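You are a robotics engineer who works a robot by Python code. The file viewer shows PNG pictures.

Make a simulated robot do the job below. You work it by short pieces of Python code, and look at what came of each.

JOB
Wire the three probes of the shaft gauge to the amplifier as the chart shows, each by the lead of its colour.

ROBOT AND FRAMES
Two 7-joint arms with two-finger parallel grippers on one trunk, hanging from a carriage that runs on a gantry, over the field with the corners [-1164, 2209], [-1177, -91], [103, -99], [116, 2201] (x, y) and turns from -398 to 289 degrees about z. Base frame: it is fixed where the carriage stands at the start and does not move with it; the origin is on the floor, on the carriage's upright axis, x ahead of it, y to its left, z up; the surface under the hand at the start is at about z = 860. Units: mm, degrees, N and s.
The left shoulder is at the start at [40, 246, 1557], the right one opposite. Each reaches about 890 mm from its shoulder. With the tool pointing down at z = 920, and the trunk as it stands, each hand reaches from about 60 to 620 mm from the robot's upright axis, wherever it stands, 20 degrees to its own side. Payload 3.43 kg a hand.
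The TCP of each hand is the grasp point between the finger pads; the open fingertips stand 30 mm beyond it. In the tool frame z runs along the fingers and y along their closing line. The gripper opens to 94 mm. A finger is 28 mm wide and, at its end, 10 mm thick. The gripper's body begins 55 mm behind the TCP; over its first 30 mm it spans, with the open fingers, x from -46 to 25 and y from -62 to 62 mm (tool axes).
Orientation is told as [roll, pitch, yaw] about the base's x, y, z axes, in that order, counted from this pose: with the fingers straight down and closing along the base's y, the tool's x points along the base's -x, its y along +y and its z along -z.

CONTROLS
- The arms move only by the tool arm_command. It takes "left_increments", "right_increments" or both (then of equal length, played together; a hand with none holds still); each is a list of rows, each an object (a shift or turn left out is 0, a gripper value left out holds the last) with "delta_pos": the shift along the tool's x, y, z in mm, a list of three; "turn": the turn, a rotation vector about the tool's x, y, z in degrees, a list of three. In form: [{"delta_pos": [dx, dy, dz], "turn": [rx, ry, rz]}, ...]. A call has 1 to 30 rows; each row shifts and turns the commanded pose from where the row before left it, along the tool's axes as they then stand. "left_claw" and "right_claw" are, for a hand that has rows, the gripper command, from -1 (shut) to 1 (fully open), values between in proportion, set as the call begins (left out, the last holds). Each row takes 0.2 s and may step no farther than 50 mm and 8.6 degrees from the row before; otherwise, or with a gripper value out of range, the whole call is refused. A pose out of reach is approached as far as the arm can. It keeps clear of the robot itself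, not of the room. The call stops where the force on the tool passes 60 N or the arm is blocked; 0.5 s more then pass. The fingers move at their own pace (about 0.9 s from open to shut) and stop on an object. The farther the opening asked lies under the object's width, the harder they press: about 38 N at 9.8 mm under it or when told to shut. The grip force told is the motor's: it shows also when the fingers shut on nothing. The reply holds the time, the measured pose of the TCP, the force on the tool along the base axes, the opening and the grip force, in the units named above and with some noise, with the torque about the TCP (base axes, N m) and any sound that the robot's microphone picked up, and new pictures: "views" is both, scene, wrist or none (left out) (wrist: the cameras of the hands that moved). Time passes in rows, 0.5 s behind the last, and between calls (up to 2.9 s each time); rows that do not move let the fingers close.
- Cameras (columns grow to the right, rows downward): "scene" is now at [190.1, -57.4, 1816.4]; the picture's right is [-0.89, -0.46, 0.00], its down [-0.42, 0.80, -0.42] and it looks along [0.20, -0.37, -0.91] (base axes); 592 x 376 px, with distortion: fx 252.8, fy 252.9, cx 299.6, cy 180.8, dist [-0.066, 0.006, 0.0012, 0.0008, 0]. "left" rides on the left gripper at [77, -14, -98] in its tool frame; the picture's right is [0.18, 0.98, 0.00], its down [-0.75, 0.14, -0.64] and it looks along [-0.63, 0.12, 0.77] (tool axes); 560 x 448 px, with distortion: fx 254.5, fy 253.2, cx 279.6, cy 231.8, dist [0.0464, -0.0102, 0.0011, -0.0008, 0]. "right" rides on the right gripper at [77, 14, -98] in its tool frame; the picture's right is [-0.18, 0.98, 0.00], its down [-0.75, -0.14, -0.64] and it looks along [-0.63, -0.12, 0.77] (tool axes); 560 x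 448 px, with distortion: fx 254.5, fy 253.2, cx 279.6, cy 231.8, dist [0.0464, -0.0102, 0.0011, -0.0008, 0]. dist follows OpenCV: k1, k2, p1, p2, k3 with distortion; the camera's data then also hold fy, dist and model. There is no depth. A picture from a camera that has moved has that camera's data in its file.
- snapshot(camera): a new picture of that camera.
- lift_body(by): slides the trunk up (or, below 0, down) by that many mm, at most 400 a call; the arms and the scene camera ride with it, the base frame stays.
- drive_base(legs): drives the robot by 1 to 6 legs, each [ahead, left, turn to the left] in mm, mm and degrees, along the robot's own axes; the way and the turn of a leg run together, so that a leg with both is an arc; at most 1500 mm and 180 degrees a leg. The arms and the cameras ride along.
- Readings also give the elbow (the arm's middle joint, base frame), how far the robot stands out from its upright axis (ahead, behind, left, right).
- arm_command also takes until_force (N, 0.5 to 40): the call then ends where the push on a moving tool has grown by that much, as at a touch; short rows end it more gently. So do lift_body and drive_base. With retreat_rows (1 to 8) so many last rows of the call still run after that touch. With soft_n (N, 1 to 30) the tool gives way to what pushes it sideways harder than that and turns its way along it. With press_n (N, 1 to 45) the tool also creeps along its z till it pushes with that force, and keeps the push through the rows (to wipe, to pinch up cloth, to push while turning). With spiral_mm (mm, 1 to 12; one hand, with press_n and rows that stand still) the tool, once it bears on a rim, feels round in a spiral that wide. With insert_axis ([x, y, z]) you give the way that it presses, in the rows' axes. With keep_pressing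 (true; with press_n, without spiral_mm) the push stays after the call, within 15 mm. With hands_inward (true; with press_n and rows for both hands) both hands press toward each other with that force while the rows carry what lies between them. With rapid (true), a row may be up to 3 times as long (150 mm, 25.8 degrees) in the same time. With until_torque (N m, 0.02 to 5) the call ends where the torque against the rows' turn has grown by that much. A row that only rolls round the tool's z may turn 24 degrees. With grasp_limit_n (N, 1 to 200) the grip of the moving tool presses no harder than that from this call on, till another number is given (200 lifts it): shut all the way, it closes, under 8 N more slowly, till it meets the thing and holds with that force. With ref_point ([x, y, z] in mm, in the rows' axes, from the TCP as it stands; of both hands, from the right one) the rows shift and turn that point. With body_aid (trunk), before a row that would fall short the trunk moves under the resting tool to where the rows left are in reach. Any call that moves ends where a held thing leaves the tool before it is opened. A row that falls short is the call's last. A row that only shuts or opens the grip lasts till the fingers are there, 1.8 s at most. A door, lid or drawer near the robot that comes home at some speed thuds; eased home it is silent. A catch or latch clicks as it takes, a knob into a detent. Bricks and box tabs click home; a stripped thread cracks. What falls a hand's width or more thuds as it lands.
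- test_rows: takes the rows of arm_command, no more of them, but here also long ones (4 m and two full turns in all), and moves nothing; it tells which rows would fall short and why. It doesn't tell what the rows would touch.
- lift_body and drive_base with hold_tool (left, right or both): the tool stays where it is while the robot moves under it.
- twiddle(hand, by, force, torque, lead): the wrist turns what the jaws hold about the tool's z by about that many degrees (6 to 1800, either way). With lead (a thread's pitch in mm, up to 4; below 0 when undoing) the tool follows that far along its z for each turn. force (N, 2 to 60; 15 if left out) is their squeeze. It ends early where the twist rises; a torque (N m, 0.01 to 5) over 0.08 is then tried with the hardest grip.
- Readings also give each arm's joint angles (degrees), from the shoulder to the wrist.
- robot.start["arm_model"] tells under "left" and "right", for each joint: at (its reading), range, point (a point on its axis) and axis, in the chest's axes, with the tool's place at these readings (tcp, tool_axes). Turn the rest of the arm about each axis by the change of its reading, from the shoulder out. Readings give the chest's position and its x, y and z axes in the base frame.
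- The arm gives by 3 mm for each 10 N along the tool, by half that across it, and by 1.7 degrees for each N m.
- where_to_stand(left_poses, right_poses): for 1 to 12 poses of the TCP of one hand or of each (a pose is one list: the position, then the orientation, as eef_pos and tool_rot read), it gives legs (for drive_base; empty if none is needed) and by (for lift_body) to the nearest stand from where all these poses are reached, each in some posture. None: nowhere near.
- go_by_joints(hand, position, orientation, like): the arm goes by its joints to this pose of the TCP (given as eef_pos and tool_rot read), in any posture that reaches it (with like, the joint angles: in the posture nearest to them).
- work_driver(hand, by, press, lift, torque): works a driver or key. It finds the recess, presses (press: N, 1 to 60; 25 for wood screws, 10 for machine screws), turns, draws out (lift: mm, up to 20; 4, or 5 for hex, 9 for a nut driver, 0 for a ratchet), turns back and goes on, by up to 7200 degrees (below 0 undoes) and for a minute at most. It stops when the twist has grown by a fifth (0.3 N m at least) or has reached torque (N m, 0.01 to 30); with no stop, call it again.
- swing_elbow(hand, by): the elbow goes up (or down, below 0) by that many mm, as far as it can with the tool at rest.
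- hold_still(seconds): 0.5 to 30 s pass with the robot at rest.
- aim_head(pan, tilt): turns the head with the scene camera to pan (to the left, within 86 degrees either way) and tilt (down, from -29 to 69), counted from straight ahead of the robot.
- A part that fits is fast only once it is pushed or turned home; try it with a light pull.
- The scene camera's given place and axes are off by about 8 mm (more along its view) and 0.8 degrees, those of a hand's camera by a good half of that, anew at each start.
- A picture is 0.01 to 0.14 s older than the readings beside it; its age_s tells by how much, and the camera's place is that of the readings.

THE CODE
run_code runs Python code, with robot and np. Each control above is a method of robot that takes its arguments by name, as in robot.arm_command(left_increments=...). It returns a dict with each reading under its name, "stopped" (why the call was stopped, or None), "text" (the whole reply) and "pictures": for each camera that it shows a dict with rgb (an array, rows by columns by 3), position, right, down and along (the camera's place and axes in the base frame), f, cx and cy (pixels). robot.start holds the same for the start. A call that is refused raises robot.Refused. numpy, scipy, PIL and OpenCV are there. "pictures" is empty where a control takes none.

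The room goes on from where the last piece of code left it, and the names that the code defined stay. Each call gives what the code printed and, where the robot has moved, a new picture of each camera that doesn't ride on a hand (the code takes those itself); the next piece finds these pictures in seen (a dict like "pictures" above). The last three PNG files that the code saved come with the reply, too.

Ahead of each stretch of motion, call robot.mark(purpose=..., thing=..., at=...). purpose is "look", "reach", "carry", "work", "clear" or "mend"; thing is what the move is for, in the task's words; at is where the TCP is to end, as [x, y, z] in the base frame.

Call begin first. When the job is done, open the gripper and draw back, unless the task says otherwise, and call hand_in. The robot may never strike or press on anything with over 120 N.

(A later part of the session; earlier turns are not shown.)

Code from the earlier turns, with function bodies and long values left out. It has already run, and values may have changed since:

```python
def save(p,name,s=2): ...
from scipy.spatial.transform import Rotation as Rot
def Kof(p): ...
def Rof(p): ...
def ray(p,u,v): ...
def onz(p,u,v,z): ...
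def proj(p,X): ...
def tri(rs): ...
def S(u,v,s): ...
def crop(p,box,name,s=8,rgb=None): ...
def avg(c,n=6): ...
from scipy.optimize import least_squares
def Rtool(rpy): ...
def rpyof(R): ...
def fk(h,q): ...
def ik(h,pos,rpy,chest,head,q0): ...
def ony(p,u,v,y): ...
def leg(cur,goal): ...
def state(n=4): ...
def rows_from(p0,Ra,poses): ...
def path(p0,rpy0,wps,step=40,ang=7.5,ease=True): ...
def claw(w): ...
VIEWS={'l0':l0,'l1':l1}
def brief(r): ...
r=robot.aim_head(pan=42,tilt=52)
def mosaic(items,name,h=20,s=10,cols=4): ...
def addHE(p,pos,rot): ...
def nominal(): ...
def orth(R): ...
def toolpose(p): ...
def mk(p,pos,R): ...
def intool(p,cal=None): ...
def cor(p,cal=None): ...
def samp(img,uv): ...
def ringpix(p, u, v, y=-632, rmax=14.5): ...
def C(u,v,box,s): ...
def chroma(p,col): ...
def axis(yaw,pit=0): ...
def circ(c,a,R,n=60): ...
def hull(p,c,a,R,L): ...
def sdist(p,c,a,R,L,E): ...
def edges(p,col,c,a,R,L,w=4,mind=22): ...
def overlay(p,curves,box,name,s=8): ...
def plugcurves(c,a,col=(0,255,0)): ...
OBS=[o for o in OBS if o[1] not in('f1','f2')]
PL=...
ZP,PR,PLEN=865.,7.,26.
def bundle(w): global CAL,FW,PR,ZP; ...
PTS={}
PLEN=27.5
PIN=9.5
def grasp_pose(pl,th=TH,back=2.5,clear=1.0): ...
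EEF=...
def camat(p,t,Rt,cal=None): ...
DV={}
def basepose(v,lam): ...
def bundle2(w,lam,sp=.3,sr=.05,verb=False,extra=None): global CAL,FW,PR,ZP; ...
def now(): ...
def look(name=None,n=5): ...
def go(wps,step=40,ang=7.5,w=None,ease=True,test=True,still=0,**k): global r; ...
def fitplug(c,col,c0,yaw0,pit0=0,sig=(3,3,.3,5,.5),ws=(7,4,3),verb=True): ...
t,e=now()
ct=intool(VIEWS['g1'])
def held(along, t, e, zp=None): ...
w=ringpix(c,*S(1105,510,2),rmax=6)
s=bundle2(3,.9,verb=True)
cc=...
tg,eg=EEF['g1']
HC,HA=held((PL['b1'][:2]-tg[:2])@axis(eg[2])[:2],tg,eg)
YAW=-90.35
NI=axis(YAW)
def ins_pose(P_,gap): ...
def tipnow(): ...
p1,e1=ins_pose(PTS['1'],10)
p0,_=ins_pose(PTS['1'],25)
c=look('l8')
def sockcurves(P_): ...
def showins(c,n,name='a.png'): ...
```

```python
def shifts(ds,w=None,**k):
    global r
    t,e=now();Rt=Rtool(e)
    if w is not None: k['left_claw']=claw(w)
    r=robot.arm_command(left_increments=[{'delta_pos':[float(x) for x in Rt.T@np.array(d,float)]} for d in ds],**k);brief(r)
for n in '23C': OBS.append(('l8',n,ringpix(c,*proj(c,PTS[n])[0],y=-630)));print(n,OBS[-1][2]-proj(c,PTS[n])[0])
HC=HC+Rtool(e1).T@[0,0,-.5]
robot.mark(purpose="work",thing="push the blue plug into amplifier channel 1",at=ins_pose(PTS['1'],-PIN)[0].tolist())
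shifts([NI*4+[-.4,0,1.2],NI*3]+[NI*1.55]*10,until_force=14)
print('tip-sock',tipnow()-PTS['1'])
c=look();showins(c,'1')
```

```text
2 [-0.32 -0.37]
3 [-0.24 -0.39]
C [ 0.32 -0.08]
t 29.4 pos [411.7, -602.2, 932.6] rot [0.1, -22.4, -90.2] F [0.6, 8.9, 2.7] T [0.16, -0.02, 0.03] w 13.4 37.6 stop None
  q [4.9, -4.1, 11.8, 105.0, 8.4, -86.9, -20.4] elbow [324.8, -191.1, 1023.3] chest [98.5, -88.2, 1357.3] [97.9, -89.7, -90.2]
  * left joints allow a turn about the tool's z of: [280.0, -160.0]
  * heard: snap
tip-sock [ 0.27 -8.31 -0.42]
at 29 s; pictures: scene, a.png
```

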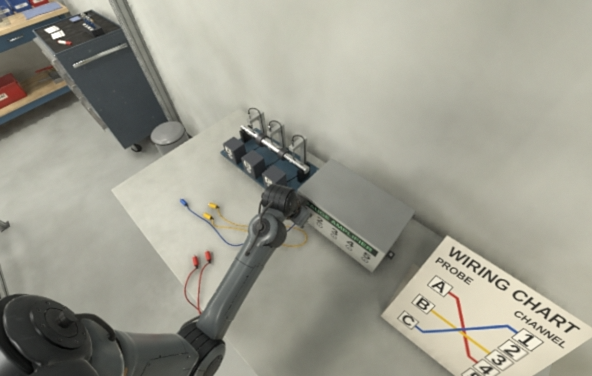

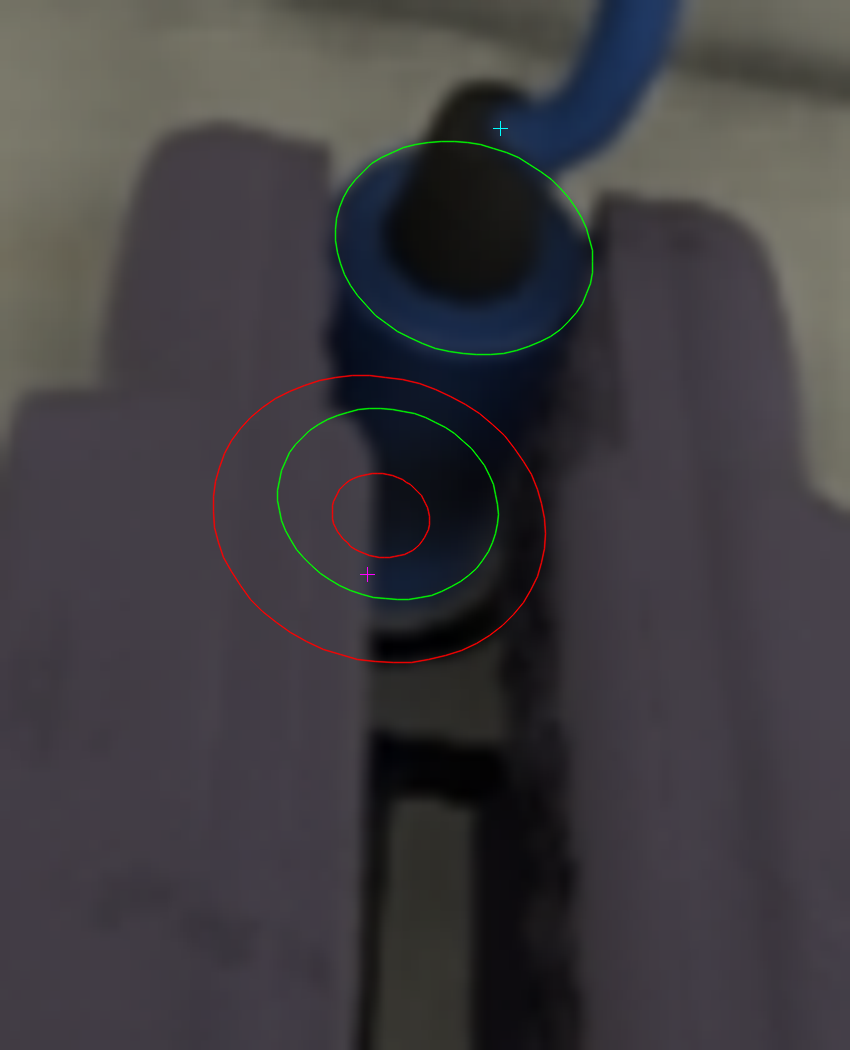

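```python
robot.mark(purpose="work",thing="light pull on the blue plug in channel 1",at=(now()[0]-NI*1).tolist())
shifts([-NI*2.5,-NI*2,-NI*1.5,[0,0,0],[0,0,0]])
print('tip-sock',tipnow()-PTS['1'])
c=look();showins(c,'1')
```

```text
t 30.7 pos [411.7, -601.9, 932.2] rot [0.2, -23.1, -90.1] F [0.7, -6.3, -4.5] T [-0.01, -0.04, 0.04] w 13.4 37.9 stop None
  q [4.1, -4.7, 12.3, 105.7, 8.0, -86.1, -20.9] elbow [324.4, -184.0, 1020.5] chest [98.3, -90.3, 1358.0] [97.8, -89.7, -90.2]
  * left_mean force: [-0.19, -3.64, -3.29]
  * left joints allow a turn about the tool's z of: [280.0, -260.0]
tip-sock [ 0.4  -8.35 -0.39]
at 31 s; pictures: scene, a.png
```

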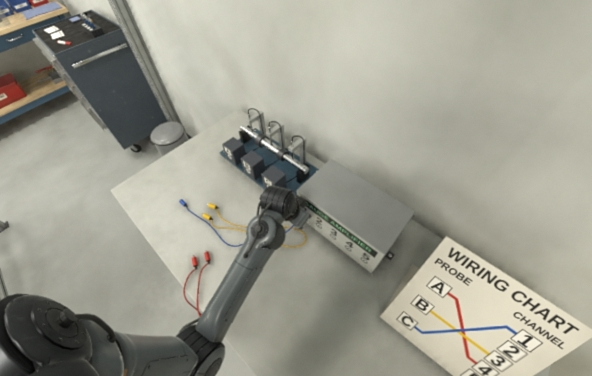

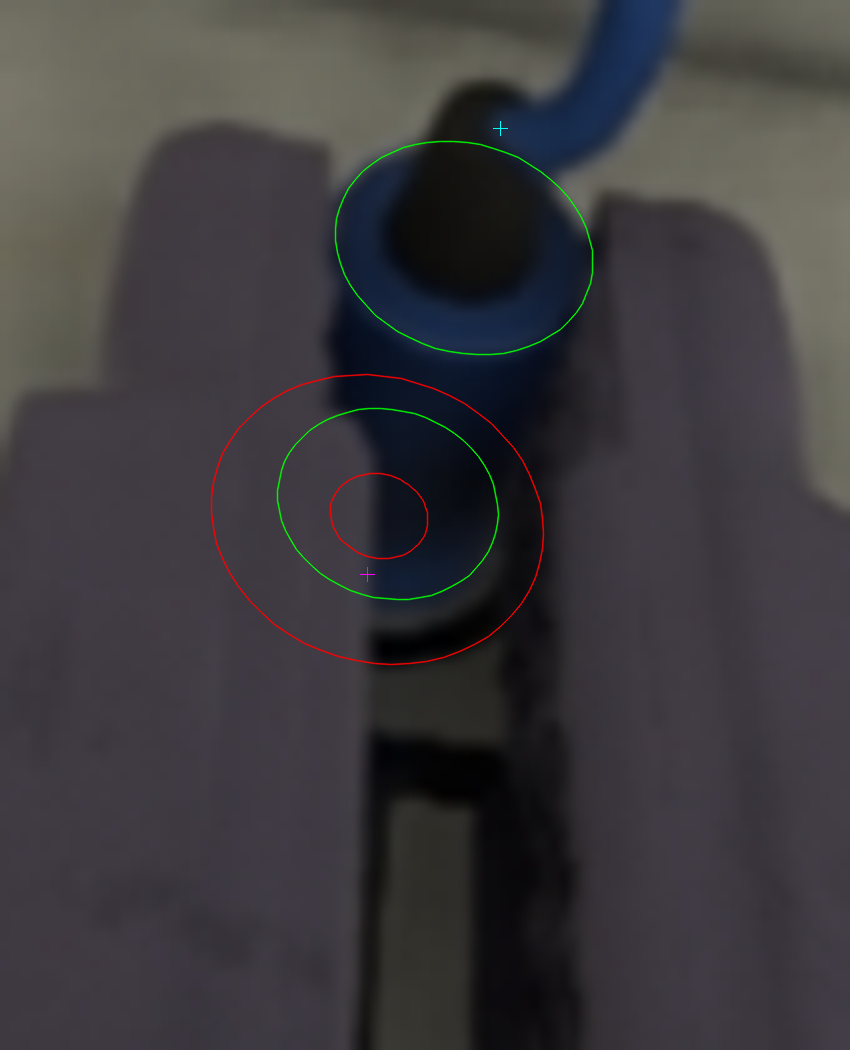

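```python
robot.mark(purpose="clear",thing="blue plug in channel 1",at=now()[0].tolist())
shifts([NI*1.5+[0,0,-.4],[0,0,0]],w=31)
c=look('o1');crop(c,(225,155,335,255),'a.png',9)
assert r['left_grip_width']>27
g,ge=grasp_pose(PL['b2'],clear=1.2);t,e=now()
robot.mark(purpose="reach",thing="blue lead's second plug",at=g.tolist())
go([(t+[2,18,38],e),([600,-480,995],[0,-23,-48]),(g+[-25,-5,55],ge+[0,0,-4]),(g+[-6,0,22],ge)],step=40,still=1)
c=look('l9');save(c,'b.png')
x=fitplug(c,'b',np.r_[PL['b2'][:2],ZP],PL['b2'][2],sig=(20,20,.3,20,.3),ws=(9,5,3,3))
overlay(c,plugcurves(x[:3],axis(*x[3:])),(220,110,350,240),'c.png',7)
```

```text
t 31.4 pos [412.5, -600.5, 931.8] rot [0.2, -23.1, -90.1] F [0.0, 0.4, -0.5] T [0.0, 0.01, -0.04] w 31.4 0.1 stop None
  q [4.0, -4.7, 12.4, 105.8, 8.0, -86.1, -20.9] elbow [323.5, -185.7, 1023.7] chest [99.1, -89.4, 1357.0] [97.9, -89.5, -90.2]
  * left joints allow a turn about the tool's z of: [280.0, -170.0]
t 35.3 pos [764.1, -396.8, 915.6] rot [0.2, -22.7, 0.9] F [-0.3, 0.1, -0.7] T [-0.01, 0.0, 0.0] w 31.4 0.0 stop None
  q [-5.8, 19.1, 34.7, 95.1, 32.4, -89.2, 26.3] elbow [471.2, -125.8, 1042.7] chest [99.1, -89.6, 1357.0] [97.8, -89.6, -90.2]
  * left joints allow a turn about the tool's z of: [300.0, -190.0]
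  err [-0.54 -1.89 -0.69] [ 0.2   0.3  -0.47]
plug [ 784.06 -396.58  867.16    1.19   -0.12] n 92 res 0.03 0.16
at 35 s; pictures: scene, a.png, b.png, c.png
```

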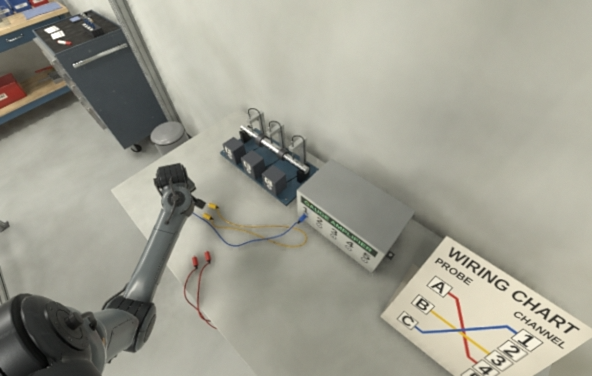

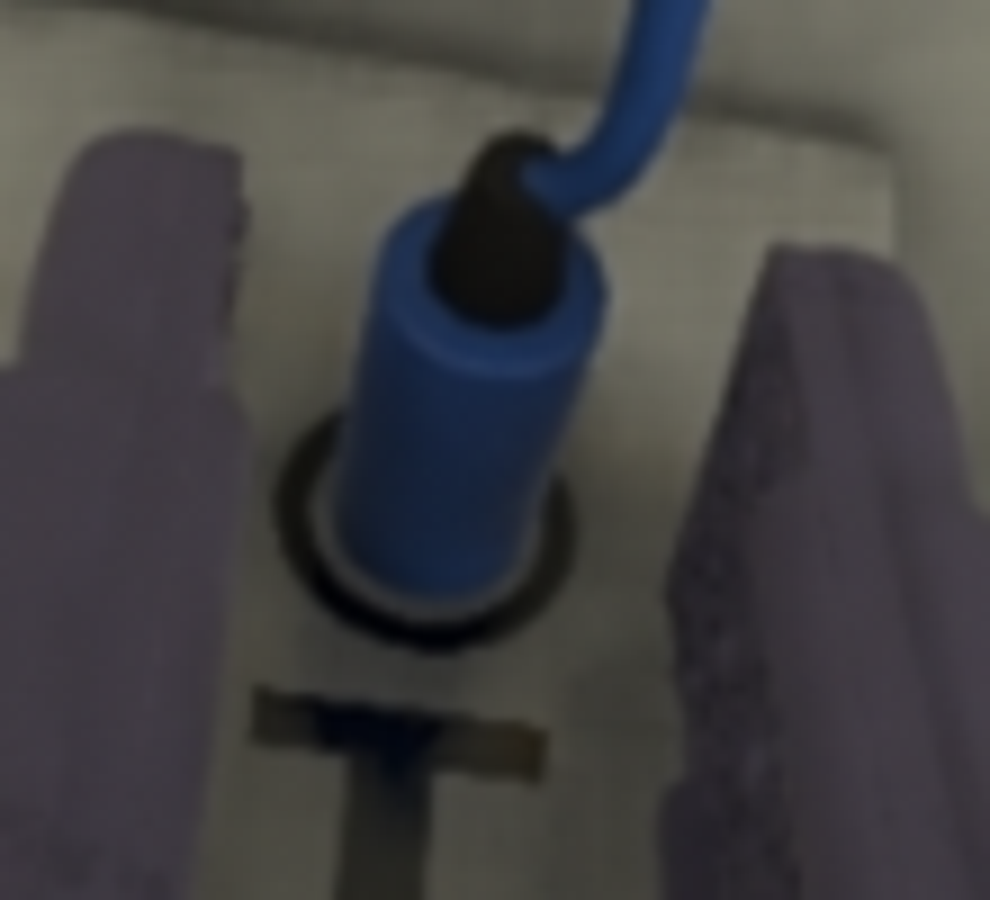

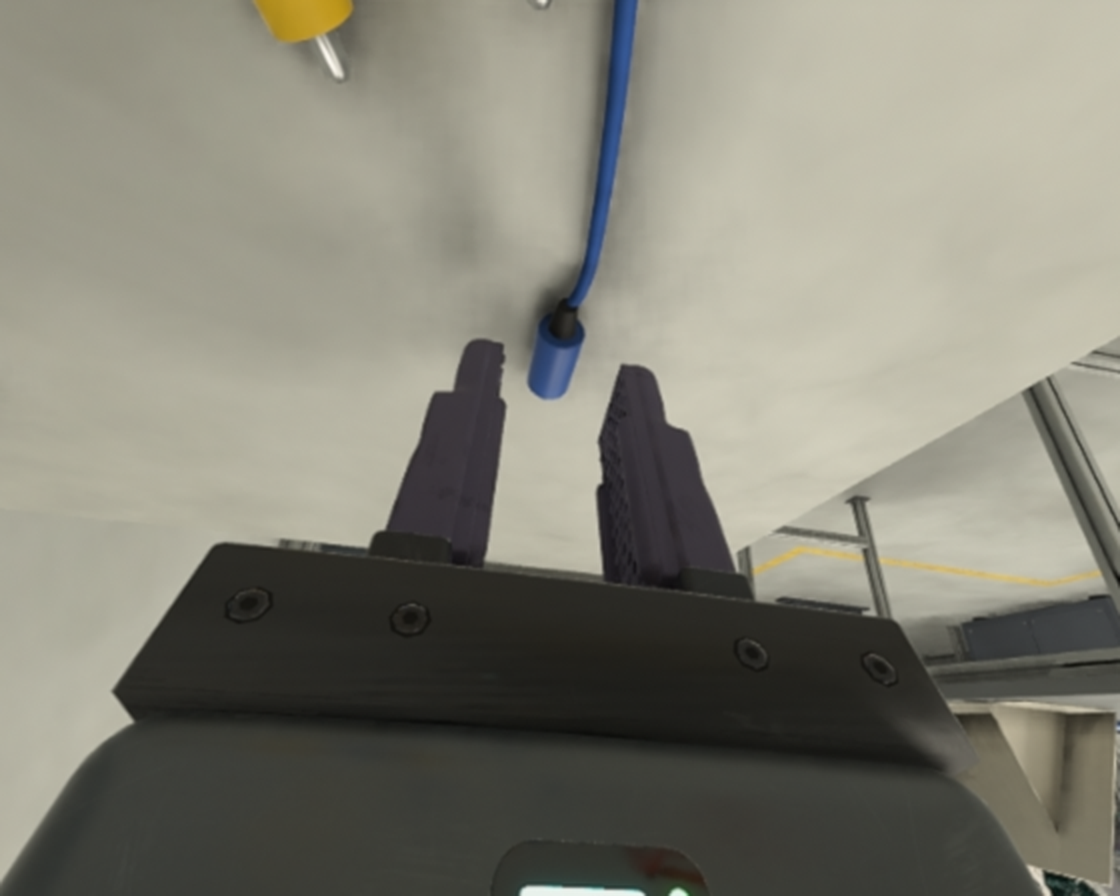

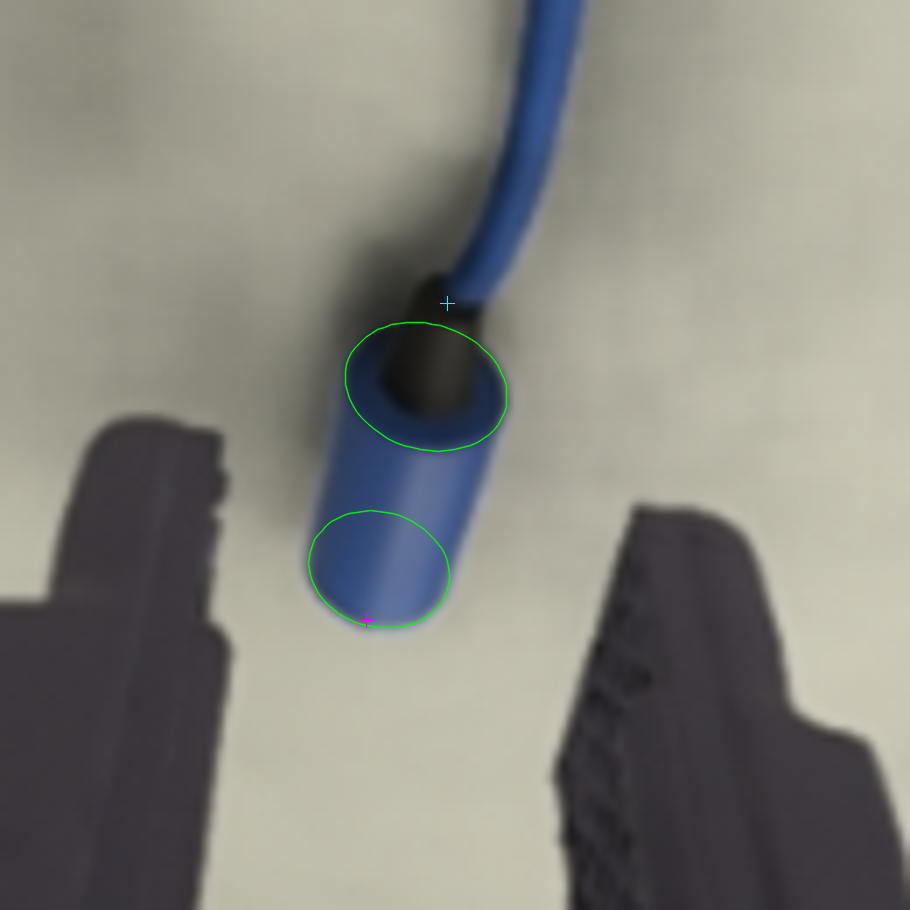

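```python
def pick(n,x):
    global HC,HA,c
    PL[n+'n']=pl=np.r_[x[:2],x[3]];del PL[n+'n']
    g,ge=grasp_pose(pl,clear=1.2,back=2.2)
    go([(g,ge)],step=5,until_force=4)
    c=look();x=fitplug(c,n[0],x[:3],x[3],sig=(5,5,.1,5,.1),ws=(5,3,3))
    g,ge=grasp_pose(np.r_[x[:2],x[3]],clear=1.2,back=2.2);t,e=now();d=g-t;print('left to go',d)
    assert np.linalg.norm(d)<3.5 and not r['stopped']
    shifts([d*.7 if np.linalg.norm(d)>.9 else [0,0,0],[0,0,0],[0,0,0],[0,0,0]],w=0)
    t,e=now();HC,HA=held((x[:2]-t[:2])@axis(e[2])[:2],t,e,ZP-.3);print('held',HC,HA)
    c=look();overlay(intool(c),plugcurves(HC,HA),(230,140,330,250),'a.png',8)
pick('b2',x)
```

```text
t 37.0 pos [770.7, -396.8, 894.2] rot [-0.2, -23.0, 1.6] F [0.6, -0.3, -0.2] T [-0.02, 0.02, -0.01] w 31.4 0.0 stop None
  q [-4.1, 17.4, 36.2, 91.4, 31.5, -84.8, 25.6] elbow [463.4, -134.6, 1036.8] chest [99.0, -89.6, 1357.0] [97.8, -89.6, -90.2]
  * left joints allow a turn about the tool's z of: [340.0, -290.0]
  err [-0.3   0.05 -0.09] [-0.2   0.    0.41]
plug [ 782.9  -396.78  867.08    1.29   -0.02] n 99 res -0.11 0.13
left to go [-0.86 -0.28  0.09]
t 38.5 pos [770.7, -396.9, 894.2] rot [-0.2, -23.0, 1.6] F [-0.7, -0.3, -0.5] T [0.0, 0.02, 0.04] w 12.7 37.9 stop None
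  q [-4.1, 17.4, 36.2, 91.4, 31.5, -84.9, 25.6] elbow [463.4, -134.6, 1036.8] chest [99.0, -89.6, 1357.0] [97.8, -89.6, -90.2]
  * left_mean force: [0.08, 0.15, 0.23]
  * left joints allow a turn about the tool's z of: [340.0, -290.0]
held [-0.53  0.   29.97] [-0.92  0.    0.39]
at 39 s; pictures: scene, a.png
```

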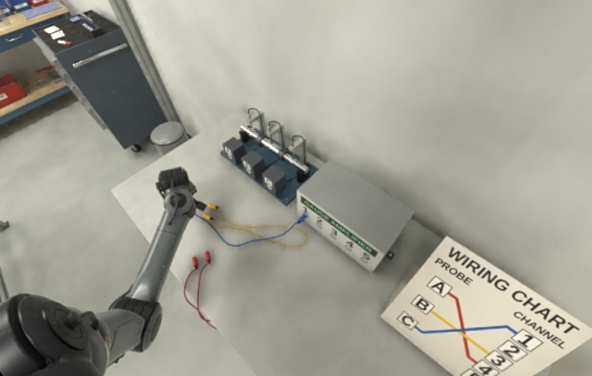

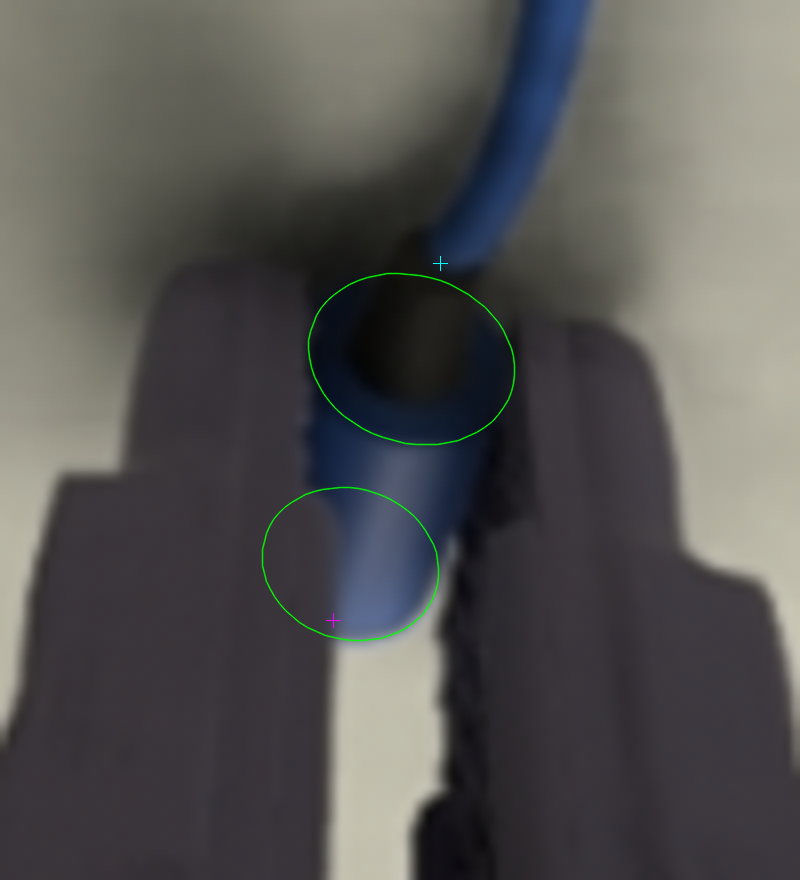

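```python
def visfix(c,names):
    # shift of the hand reading that makes the visible sockets fit
    ob=[]
    for n in names:
        uv=proj(c,PTS[n])[0]
        if 22<uv[0]<538: ob.append((n,ringpix(c,*uv,y=PTS[n][1])))
    def f(d): return np.r_[np.concatenate([(proj(c,PTS[n]-d)[0]-uv)/.3 for n,uv in ob]),d/.5]
    d=least_squares(f,np.zeros(3)).x;print('seen',[(n,uv-proj(c,PTS[n])[0]) for n,uv in ob],'fix',d);return d,ob
p1,e1=ins_pose(PTS['C'],10);p0,_=ins_pose(PTS['C'],22)
robot.mark(purpose="carry",thing="blue lead's second plug to probe C",at=p1.tolist())
go([([750,-402,960],[0,-23,-3]),([665,-450,1005],[0,-23,-42]),([592,-535,965],[0,-23,-85]),(p0+[0,0,3],e1),(p1,e1)],step=35,still=1)
c=look('l10');d,ob=visfix(c,['B']);print('tip-sock',tipnow()+d-PTS['C'])
showins(c,'C');overlay(c,sum([sockcurves(PTS[n]) for n in '1ABC'],[]),(0,0,560,330),'b.png',2)
```

```text
t 42.4 pos [579.1, -585.4, 930.3] rot [0.2, -23.0, -90.2] F [1.0, 0.6, -0.1] T [0.01, -0.02, -0.01] w 12.7 38.0 stop None
  q [17.0, -5.3, 42.1, 96.6, 5.1, -88.5, -47.3] elbow [334.1, -252.5, 1041.4] chest [98.9, -89.5, 1357.1] [97.8, -89.6, -90.2]
  * left joints allow a turn about the tool's z of: [260.0, -290.0]
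  err [-0.42  0.12 -1.39] [ 0.2  -0.    0.15]
seen [('B', array([1.4, 1.5]))] fix [-0.75 -0.08 -0.96]
tip-sock [-0.88 10.04 -2.35]
at 42 s; pictures: scene, a.png, b.png
```

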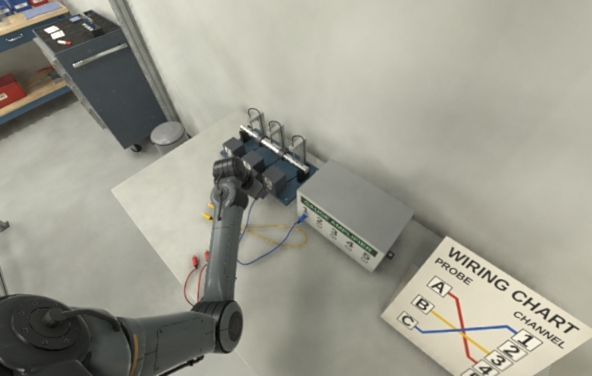

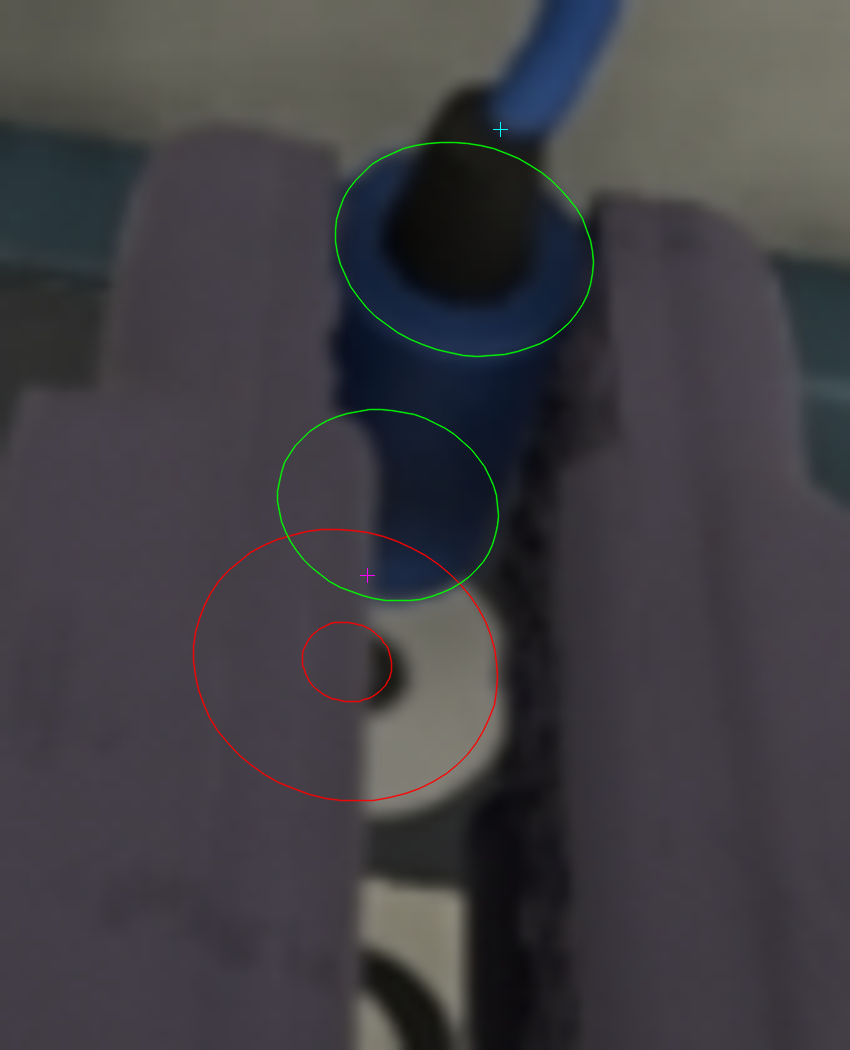

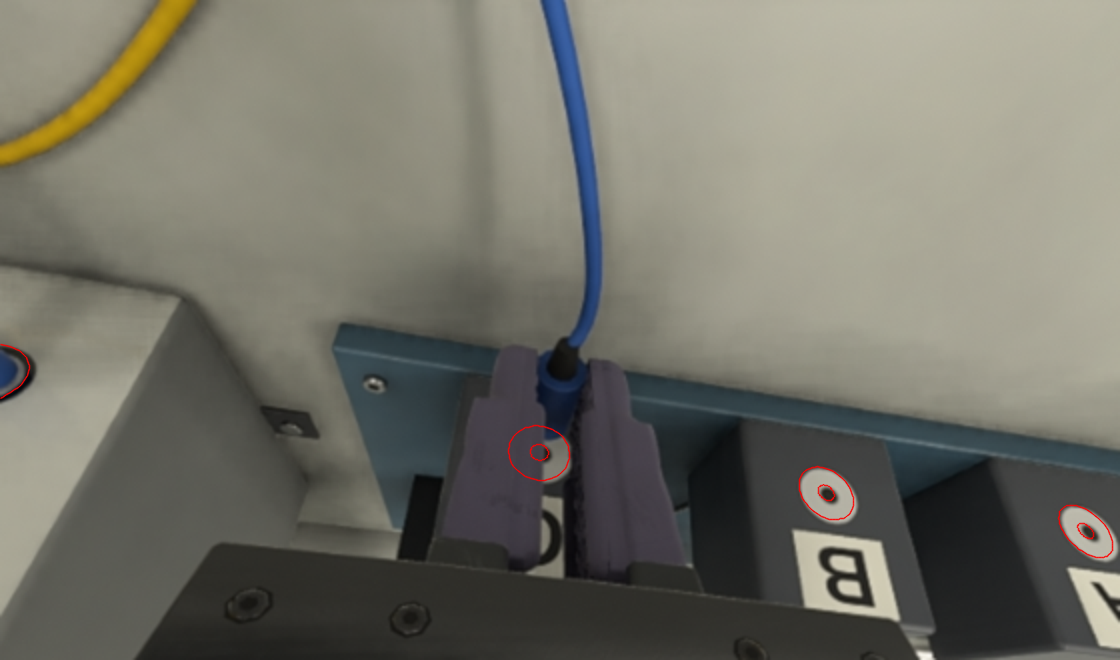

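```python
def insert(n,corr,gap,what):
    global c
    robot.mark(purpose="work",thing="push "+what,at=ins_pose(PTS[n],-8.3)[0].tolist())
    rest=gap+8.3+4.2-7
    shifts([NI*4+corr,NI*3]+[NI*rest/9]*9,until_force=14)
    d=tipnow()-PTS[n];print('tip-sock',d)
    c=look();showins(c,n)
    if 'snap' in r['text'] and d[1]<-6.5:
        F=r['left_force'][1];back=F/2.2+1.7
        robot.mark(purpose="work",thing="light pull on "+what.replace(' into ',' in '),at=now()[0].tolist())
        shifts([-NI*back*.42,-NI*back*.33,-NI*back*.25,[0,0,0],[0,0,0]])
        print('tip-sock after pull',tipnow()-PTS[n]);c=look();showins(c,n,'b.png')
c=look();d,ob=visfix(c,['B']);print('tip-sock',tipnow()+d-PTS['C'])
assert np.linalg.norm(d-[-.75,-.08,-.96])<.7
insert('C',np.array([1.5,0,2.0]),10,"the blue plug into probe C")
```

```text
seen [('B', array([1.4, 1.5]))] fix [-0.75 -0.08 -0.96]
tip-sock [-0.88 10.04 -2.35]
t 45.1 pos [579.5, -603.0, 933.2] rot [0.1, -22.3, -90.4] F [-1.3, 9.1, 1.4] T [0.23, 0.05, -0.03] w 12.7 37.9 stop None
  q [19.0, -2.9, 39.7, 92.9, 5.8, -88.4, -45.5] elbow [344.4, -262.7, 1044.1] chest [96.6, -88.7, 1357.2] [97.9, -89.7, -90.2]
  * left joints allow a turn about the tool's z of: [250.0, -360.0]
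  * heard: snap
tip-sock [ 0.09 -7.14  1.08]
t 46.2 pos [579.4, -602.9, 932.9] rot [0.3, -22.8, -90.5] F [-1.7, -2.7, -2.9] T [0.04, 0.04, -0.01] w 12.7 37.7 stop None
  q [18.8, -3.4, 40.5, 93.4, 5.4, -88.0, -46.0] elbow [344.5, -261.6, 1046.1] chest [98.1, -89.1, 1357.8] [97.8, -89.7, -90.2]
  * left_mean force: [-1.34, -2.09, -3.39]
  * left joints allow a turn about the tool's z of: [260.0, -360.0]
tip-sock after pull [ 0.06 -7.28  1.09]
at 46 s; pictures: scene, a.png, b.png
```

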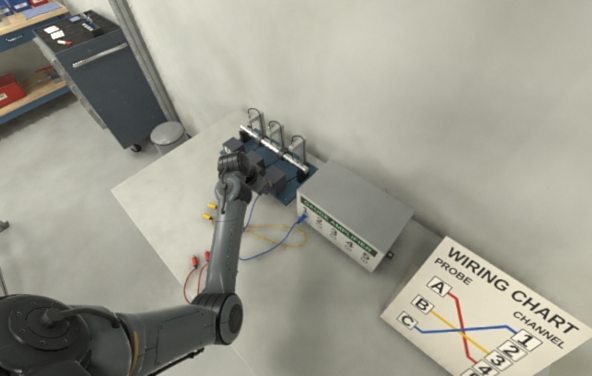

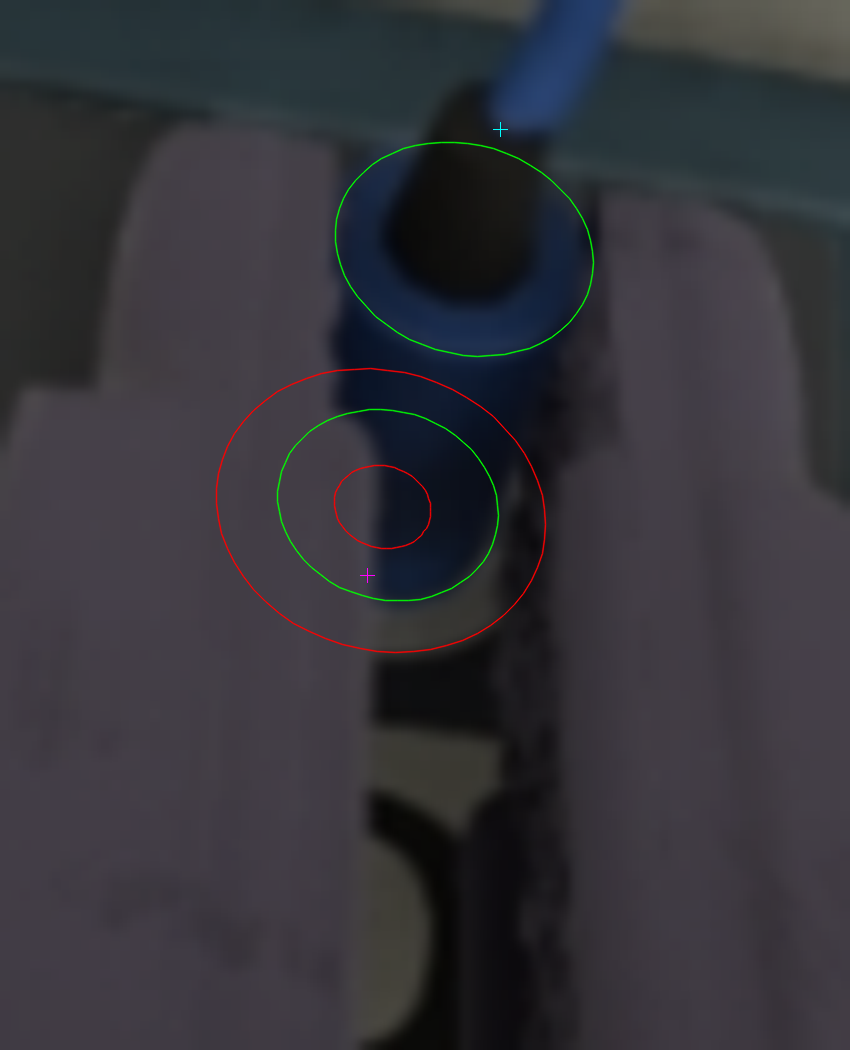

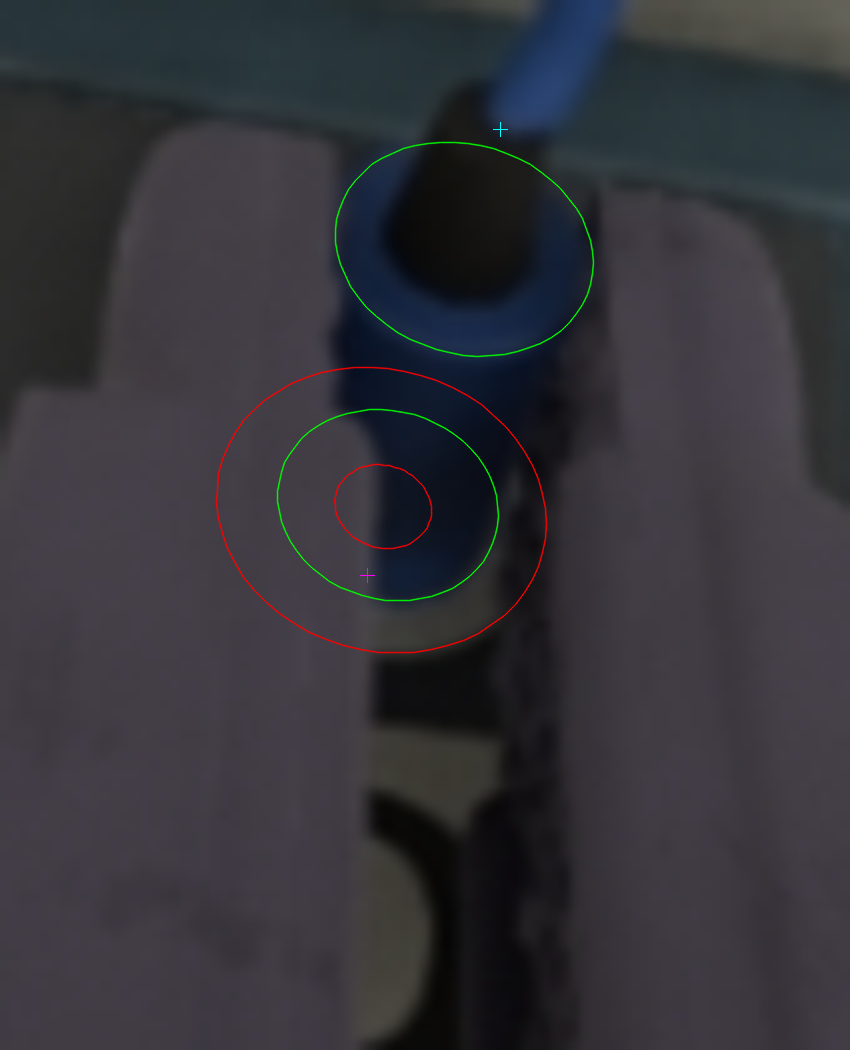

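```python
def release(what):
    global c
    robot.mark(purpose="clear",thing=what,at=now()[0].tolist())
    shifts([NI*1.3+[0,0,-.4],[0,0,0]],w=31)
    c=look();crop(c,(225,155,335,255),'a.png',7)
    assert r['left_grip_width']>27
release("blue plug in probe C")
sc=avg('scene');crop(sc,(170,140,370,320),'b.png',6)
g,ge=grasp_pose(PL['y2'],clear=1.2);t,e=now()
wps=[(t+[2,18,38],e),([630,-515,985],[0,-23,-35]),(g-axis(ge[2])*20+[0,0,55],ge+[0,0,-8]),(g-axis(ge[2])*6+[0,0,22],ge)]
print(robot.test_rows(left_increments=path(t,e,wps))['text'])
```

```text
t 47.2 pos [581.5, -603.8, 932.0] rot [0.3, -22.8, -90.4] F [0.1, 0.8, -0.2] T [-0.01, 0.02, -0.01] w 31.0 0.1 stop None
  q [18.9, -3.4, 40.5, 93.3, 5.4, -88.0, -46.0] elbow [342.0, -267.1, 1044.3] chest [98.3, -88.9, 1357.9] [97.9, -89.6, -90.2]
  * left joints allow a turn about the tool's z of: [250.0, -360.0]
every row is in reach
at 47 s; pictures: scene, a.png, b.png
```

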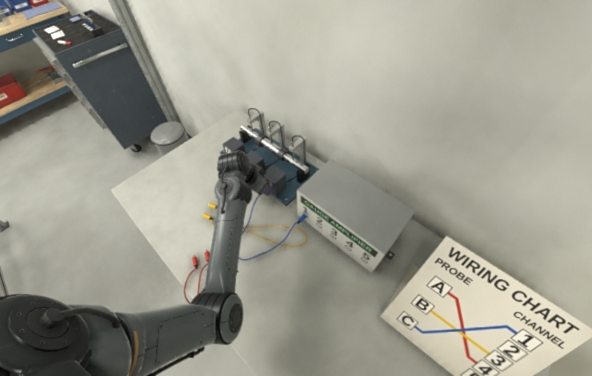

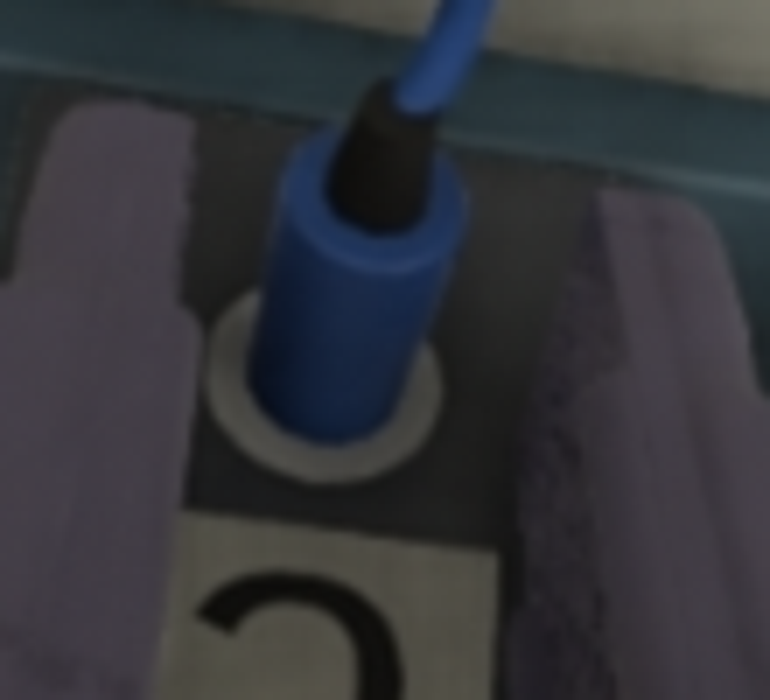

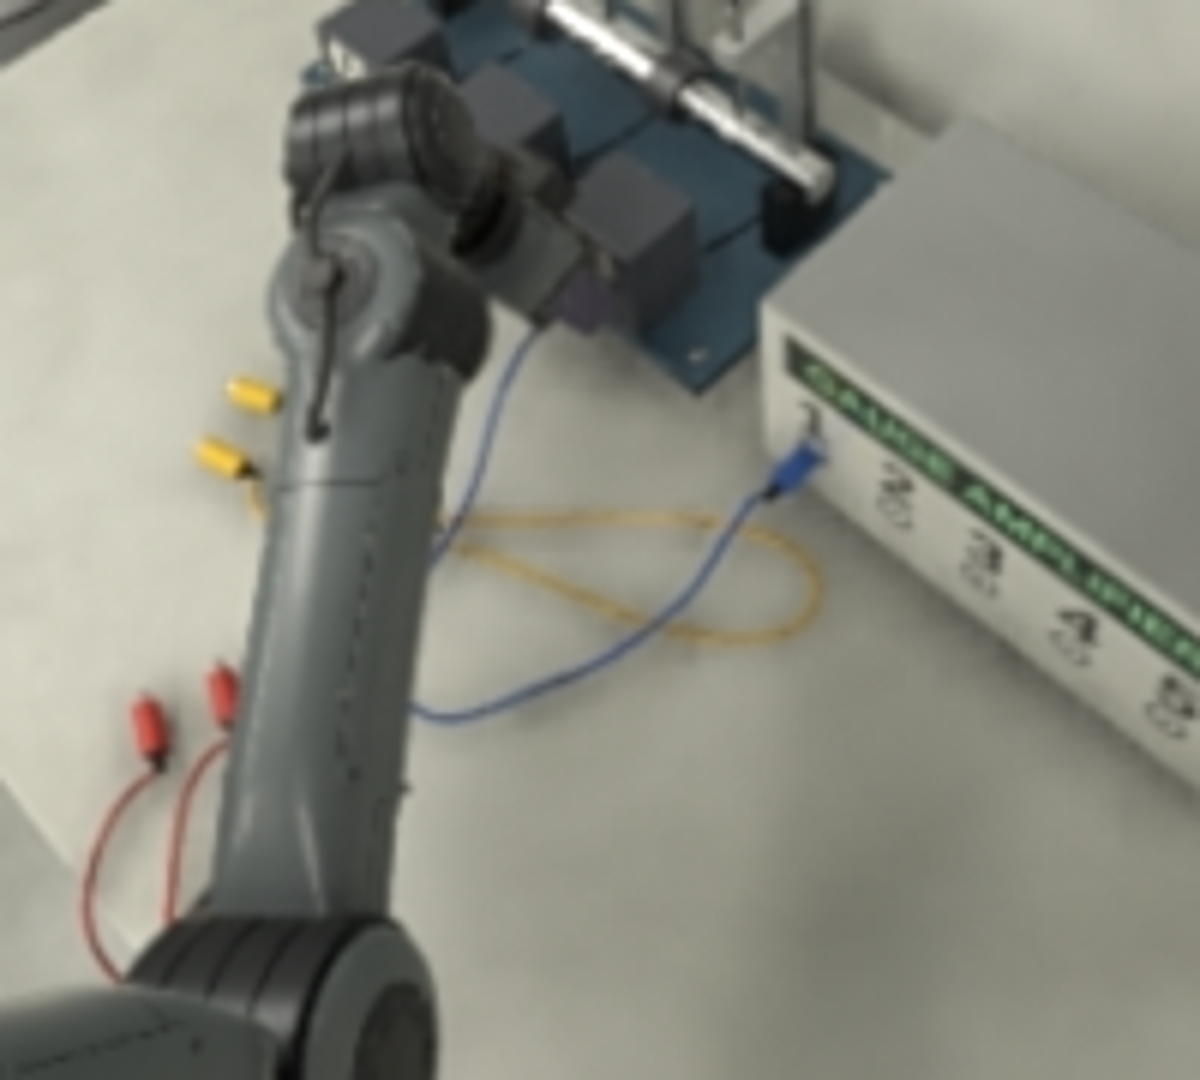

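```python
PTS['C']=PTS['C']+[0,1,1]
robot.mark(purpose="reach",thing="yellow lead's first plug",at=g.tolist())
go(wps,step=40,still=1)
def locate(n):
    global c
    c=look();save(c,'b.png')
    x=fitplug(c,n[0],np.r_[PL[n][:2],ZP],PL[n][2],sig=(20,20,.3,20,.3),ws=(9,5,3,3))
    overlay(c,plugcurves(x[:3],axis(*x[3:])),(220,110,350,240),'c.png',6);return x
x=locate('y2')
```

```text
t 51.5 pos [673.9, -465.6, 917.9] rot [0.0, -22.9, 21.7] F [0.1, -0.5, -0.4] T [0.0, -0.02, 0.01] w 31.0 0.1 stop None
  q [-0.6, 33.2, 3.1, 91.3, 49.2, -105.0, 57.8] elbow [532.7, -161.2, 1071.5] chest [98.4, -89.0, 1357.7] [97.8, -89.6, -90.2]
  * left joints allow a turn about the tool's z of: [80.0, -130.0]
  err [-0.69  0.01  1.61] [0.   0.1  0.06]
plug [ 692.67 -459.04  867.29   21.59   -0.03] n 93 res 0.04 0.14
at 52 s; pictures: scene, b.png, c.png
```

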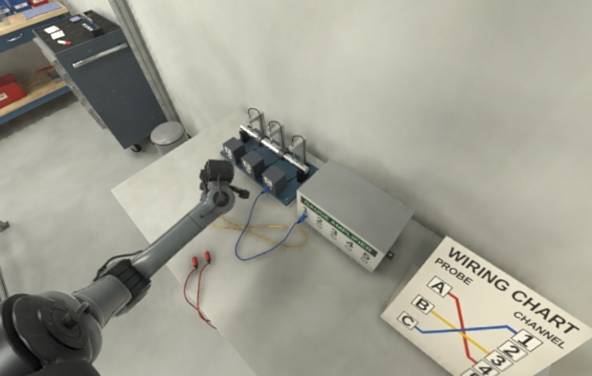

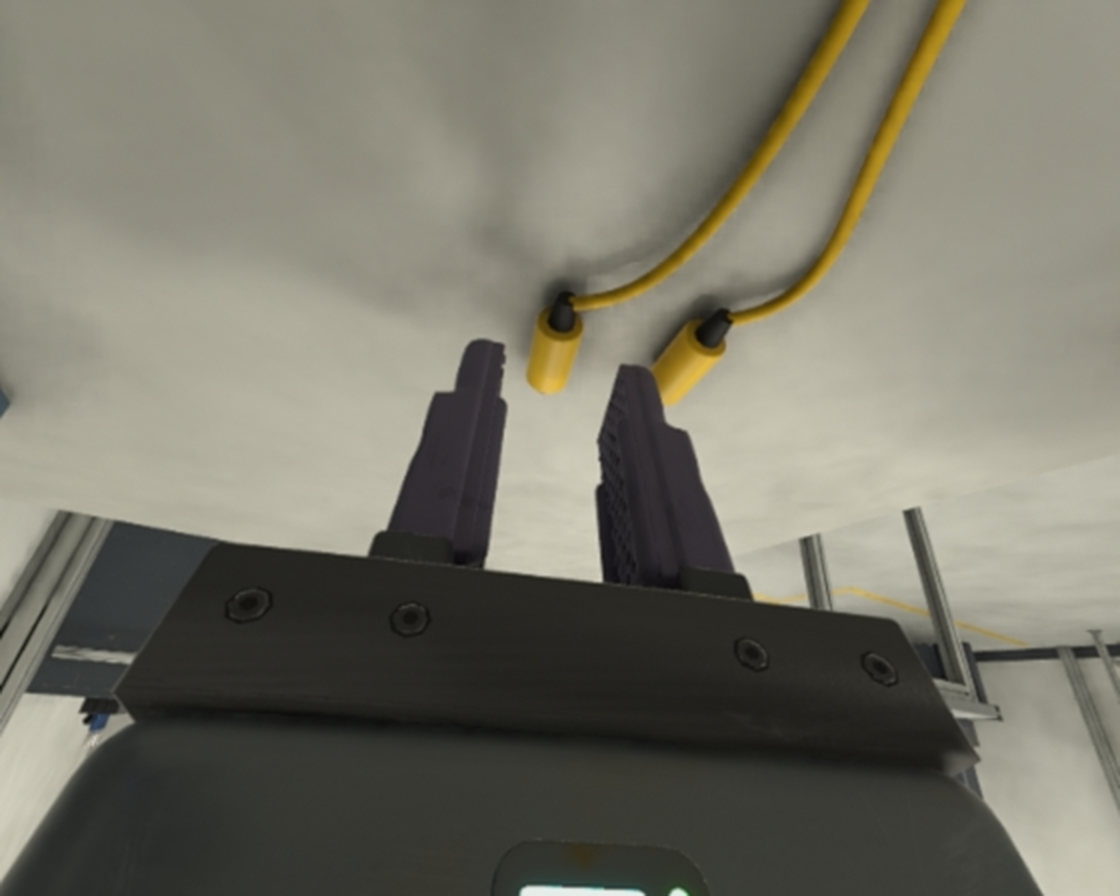

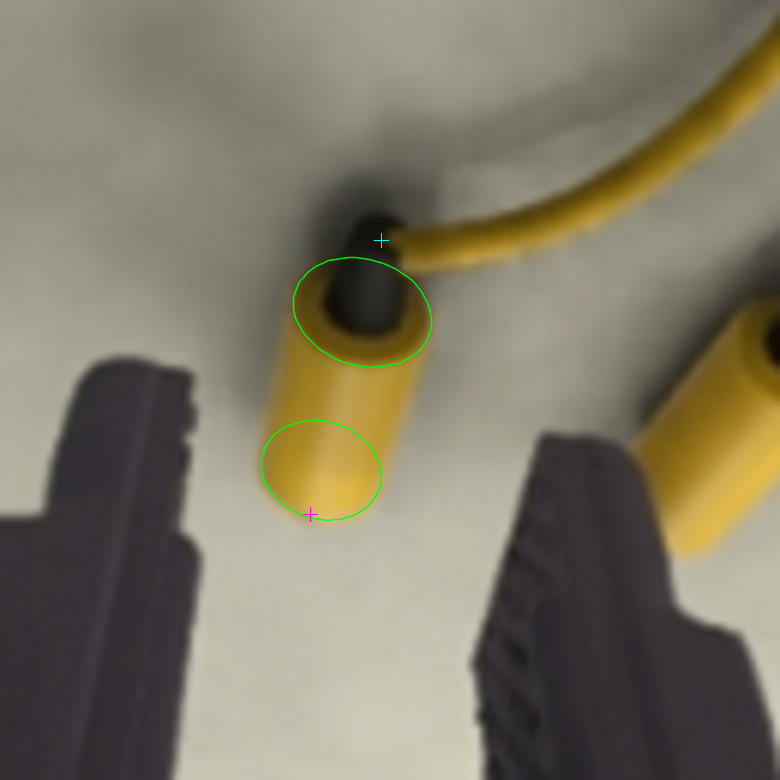

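```python
pick('y2',x)
```

```text
t 53.1 pos [681.2, -465.4, 895.3] rot [0.0, -22.9, 21.5] F [0.1, 0.0, 0.0] T [0.0, 0.0, -0.02] w 31.0 0.1 stop None
  q [0.2, 29.9, 5.0, 87.3, 48.8, -100.1, 55.7] elbow [514.1, -164.6, 1063.0] chest [98.5, -88.9, 1357.6] [97.8, -89.6, -90.2]
  * left joints allow a turn about the tool's z of: [320.0, -140.0]
  err [ 0.67 -1.55  1.01] [ 0.    0.1  -0.09]
plug [ 694.67 -458.73  867.34   21.51    0.02] n 96 res 0.07 0.18
left to go [ 1.32  1.89 -1.01]
t 53.9 pos [681.7, -463.4, 892.6] rot [0.0, -23.0, 21.5] F [-0.5, -0.4, -0.7] T [-0.02, 0.0, -0.01] w 13.5 38.1 stop None
  q [-0.1, 29.8, 5.4, 87.4, 48.8, -99.9, 55.4] elbow [515.2, -162.4, 1064.2] chest [98.4, -88.9, 1357.6] [97.8, -89.6, -90.2]
  * left_mean force: [-0.08, 0.4, -0.2]
  * left joints allow a turn about the tool's z of: [320.0, -140.0]
held [-2.61  0.   29.12] [-0.92  0.    0.39]
at 54 s; pictures: scene, a.png
```

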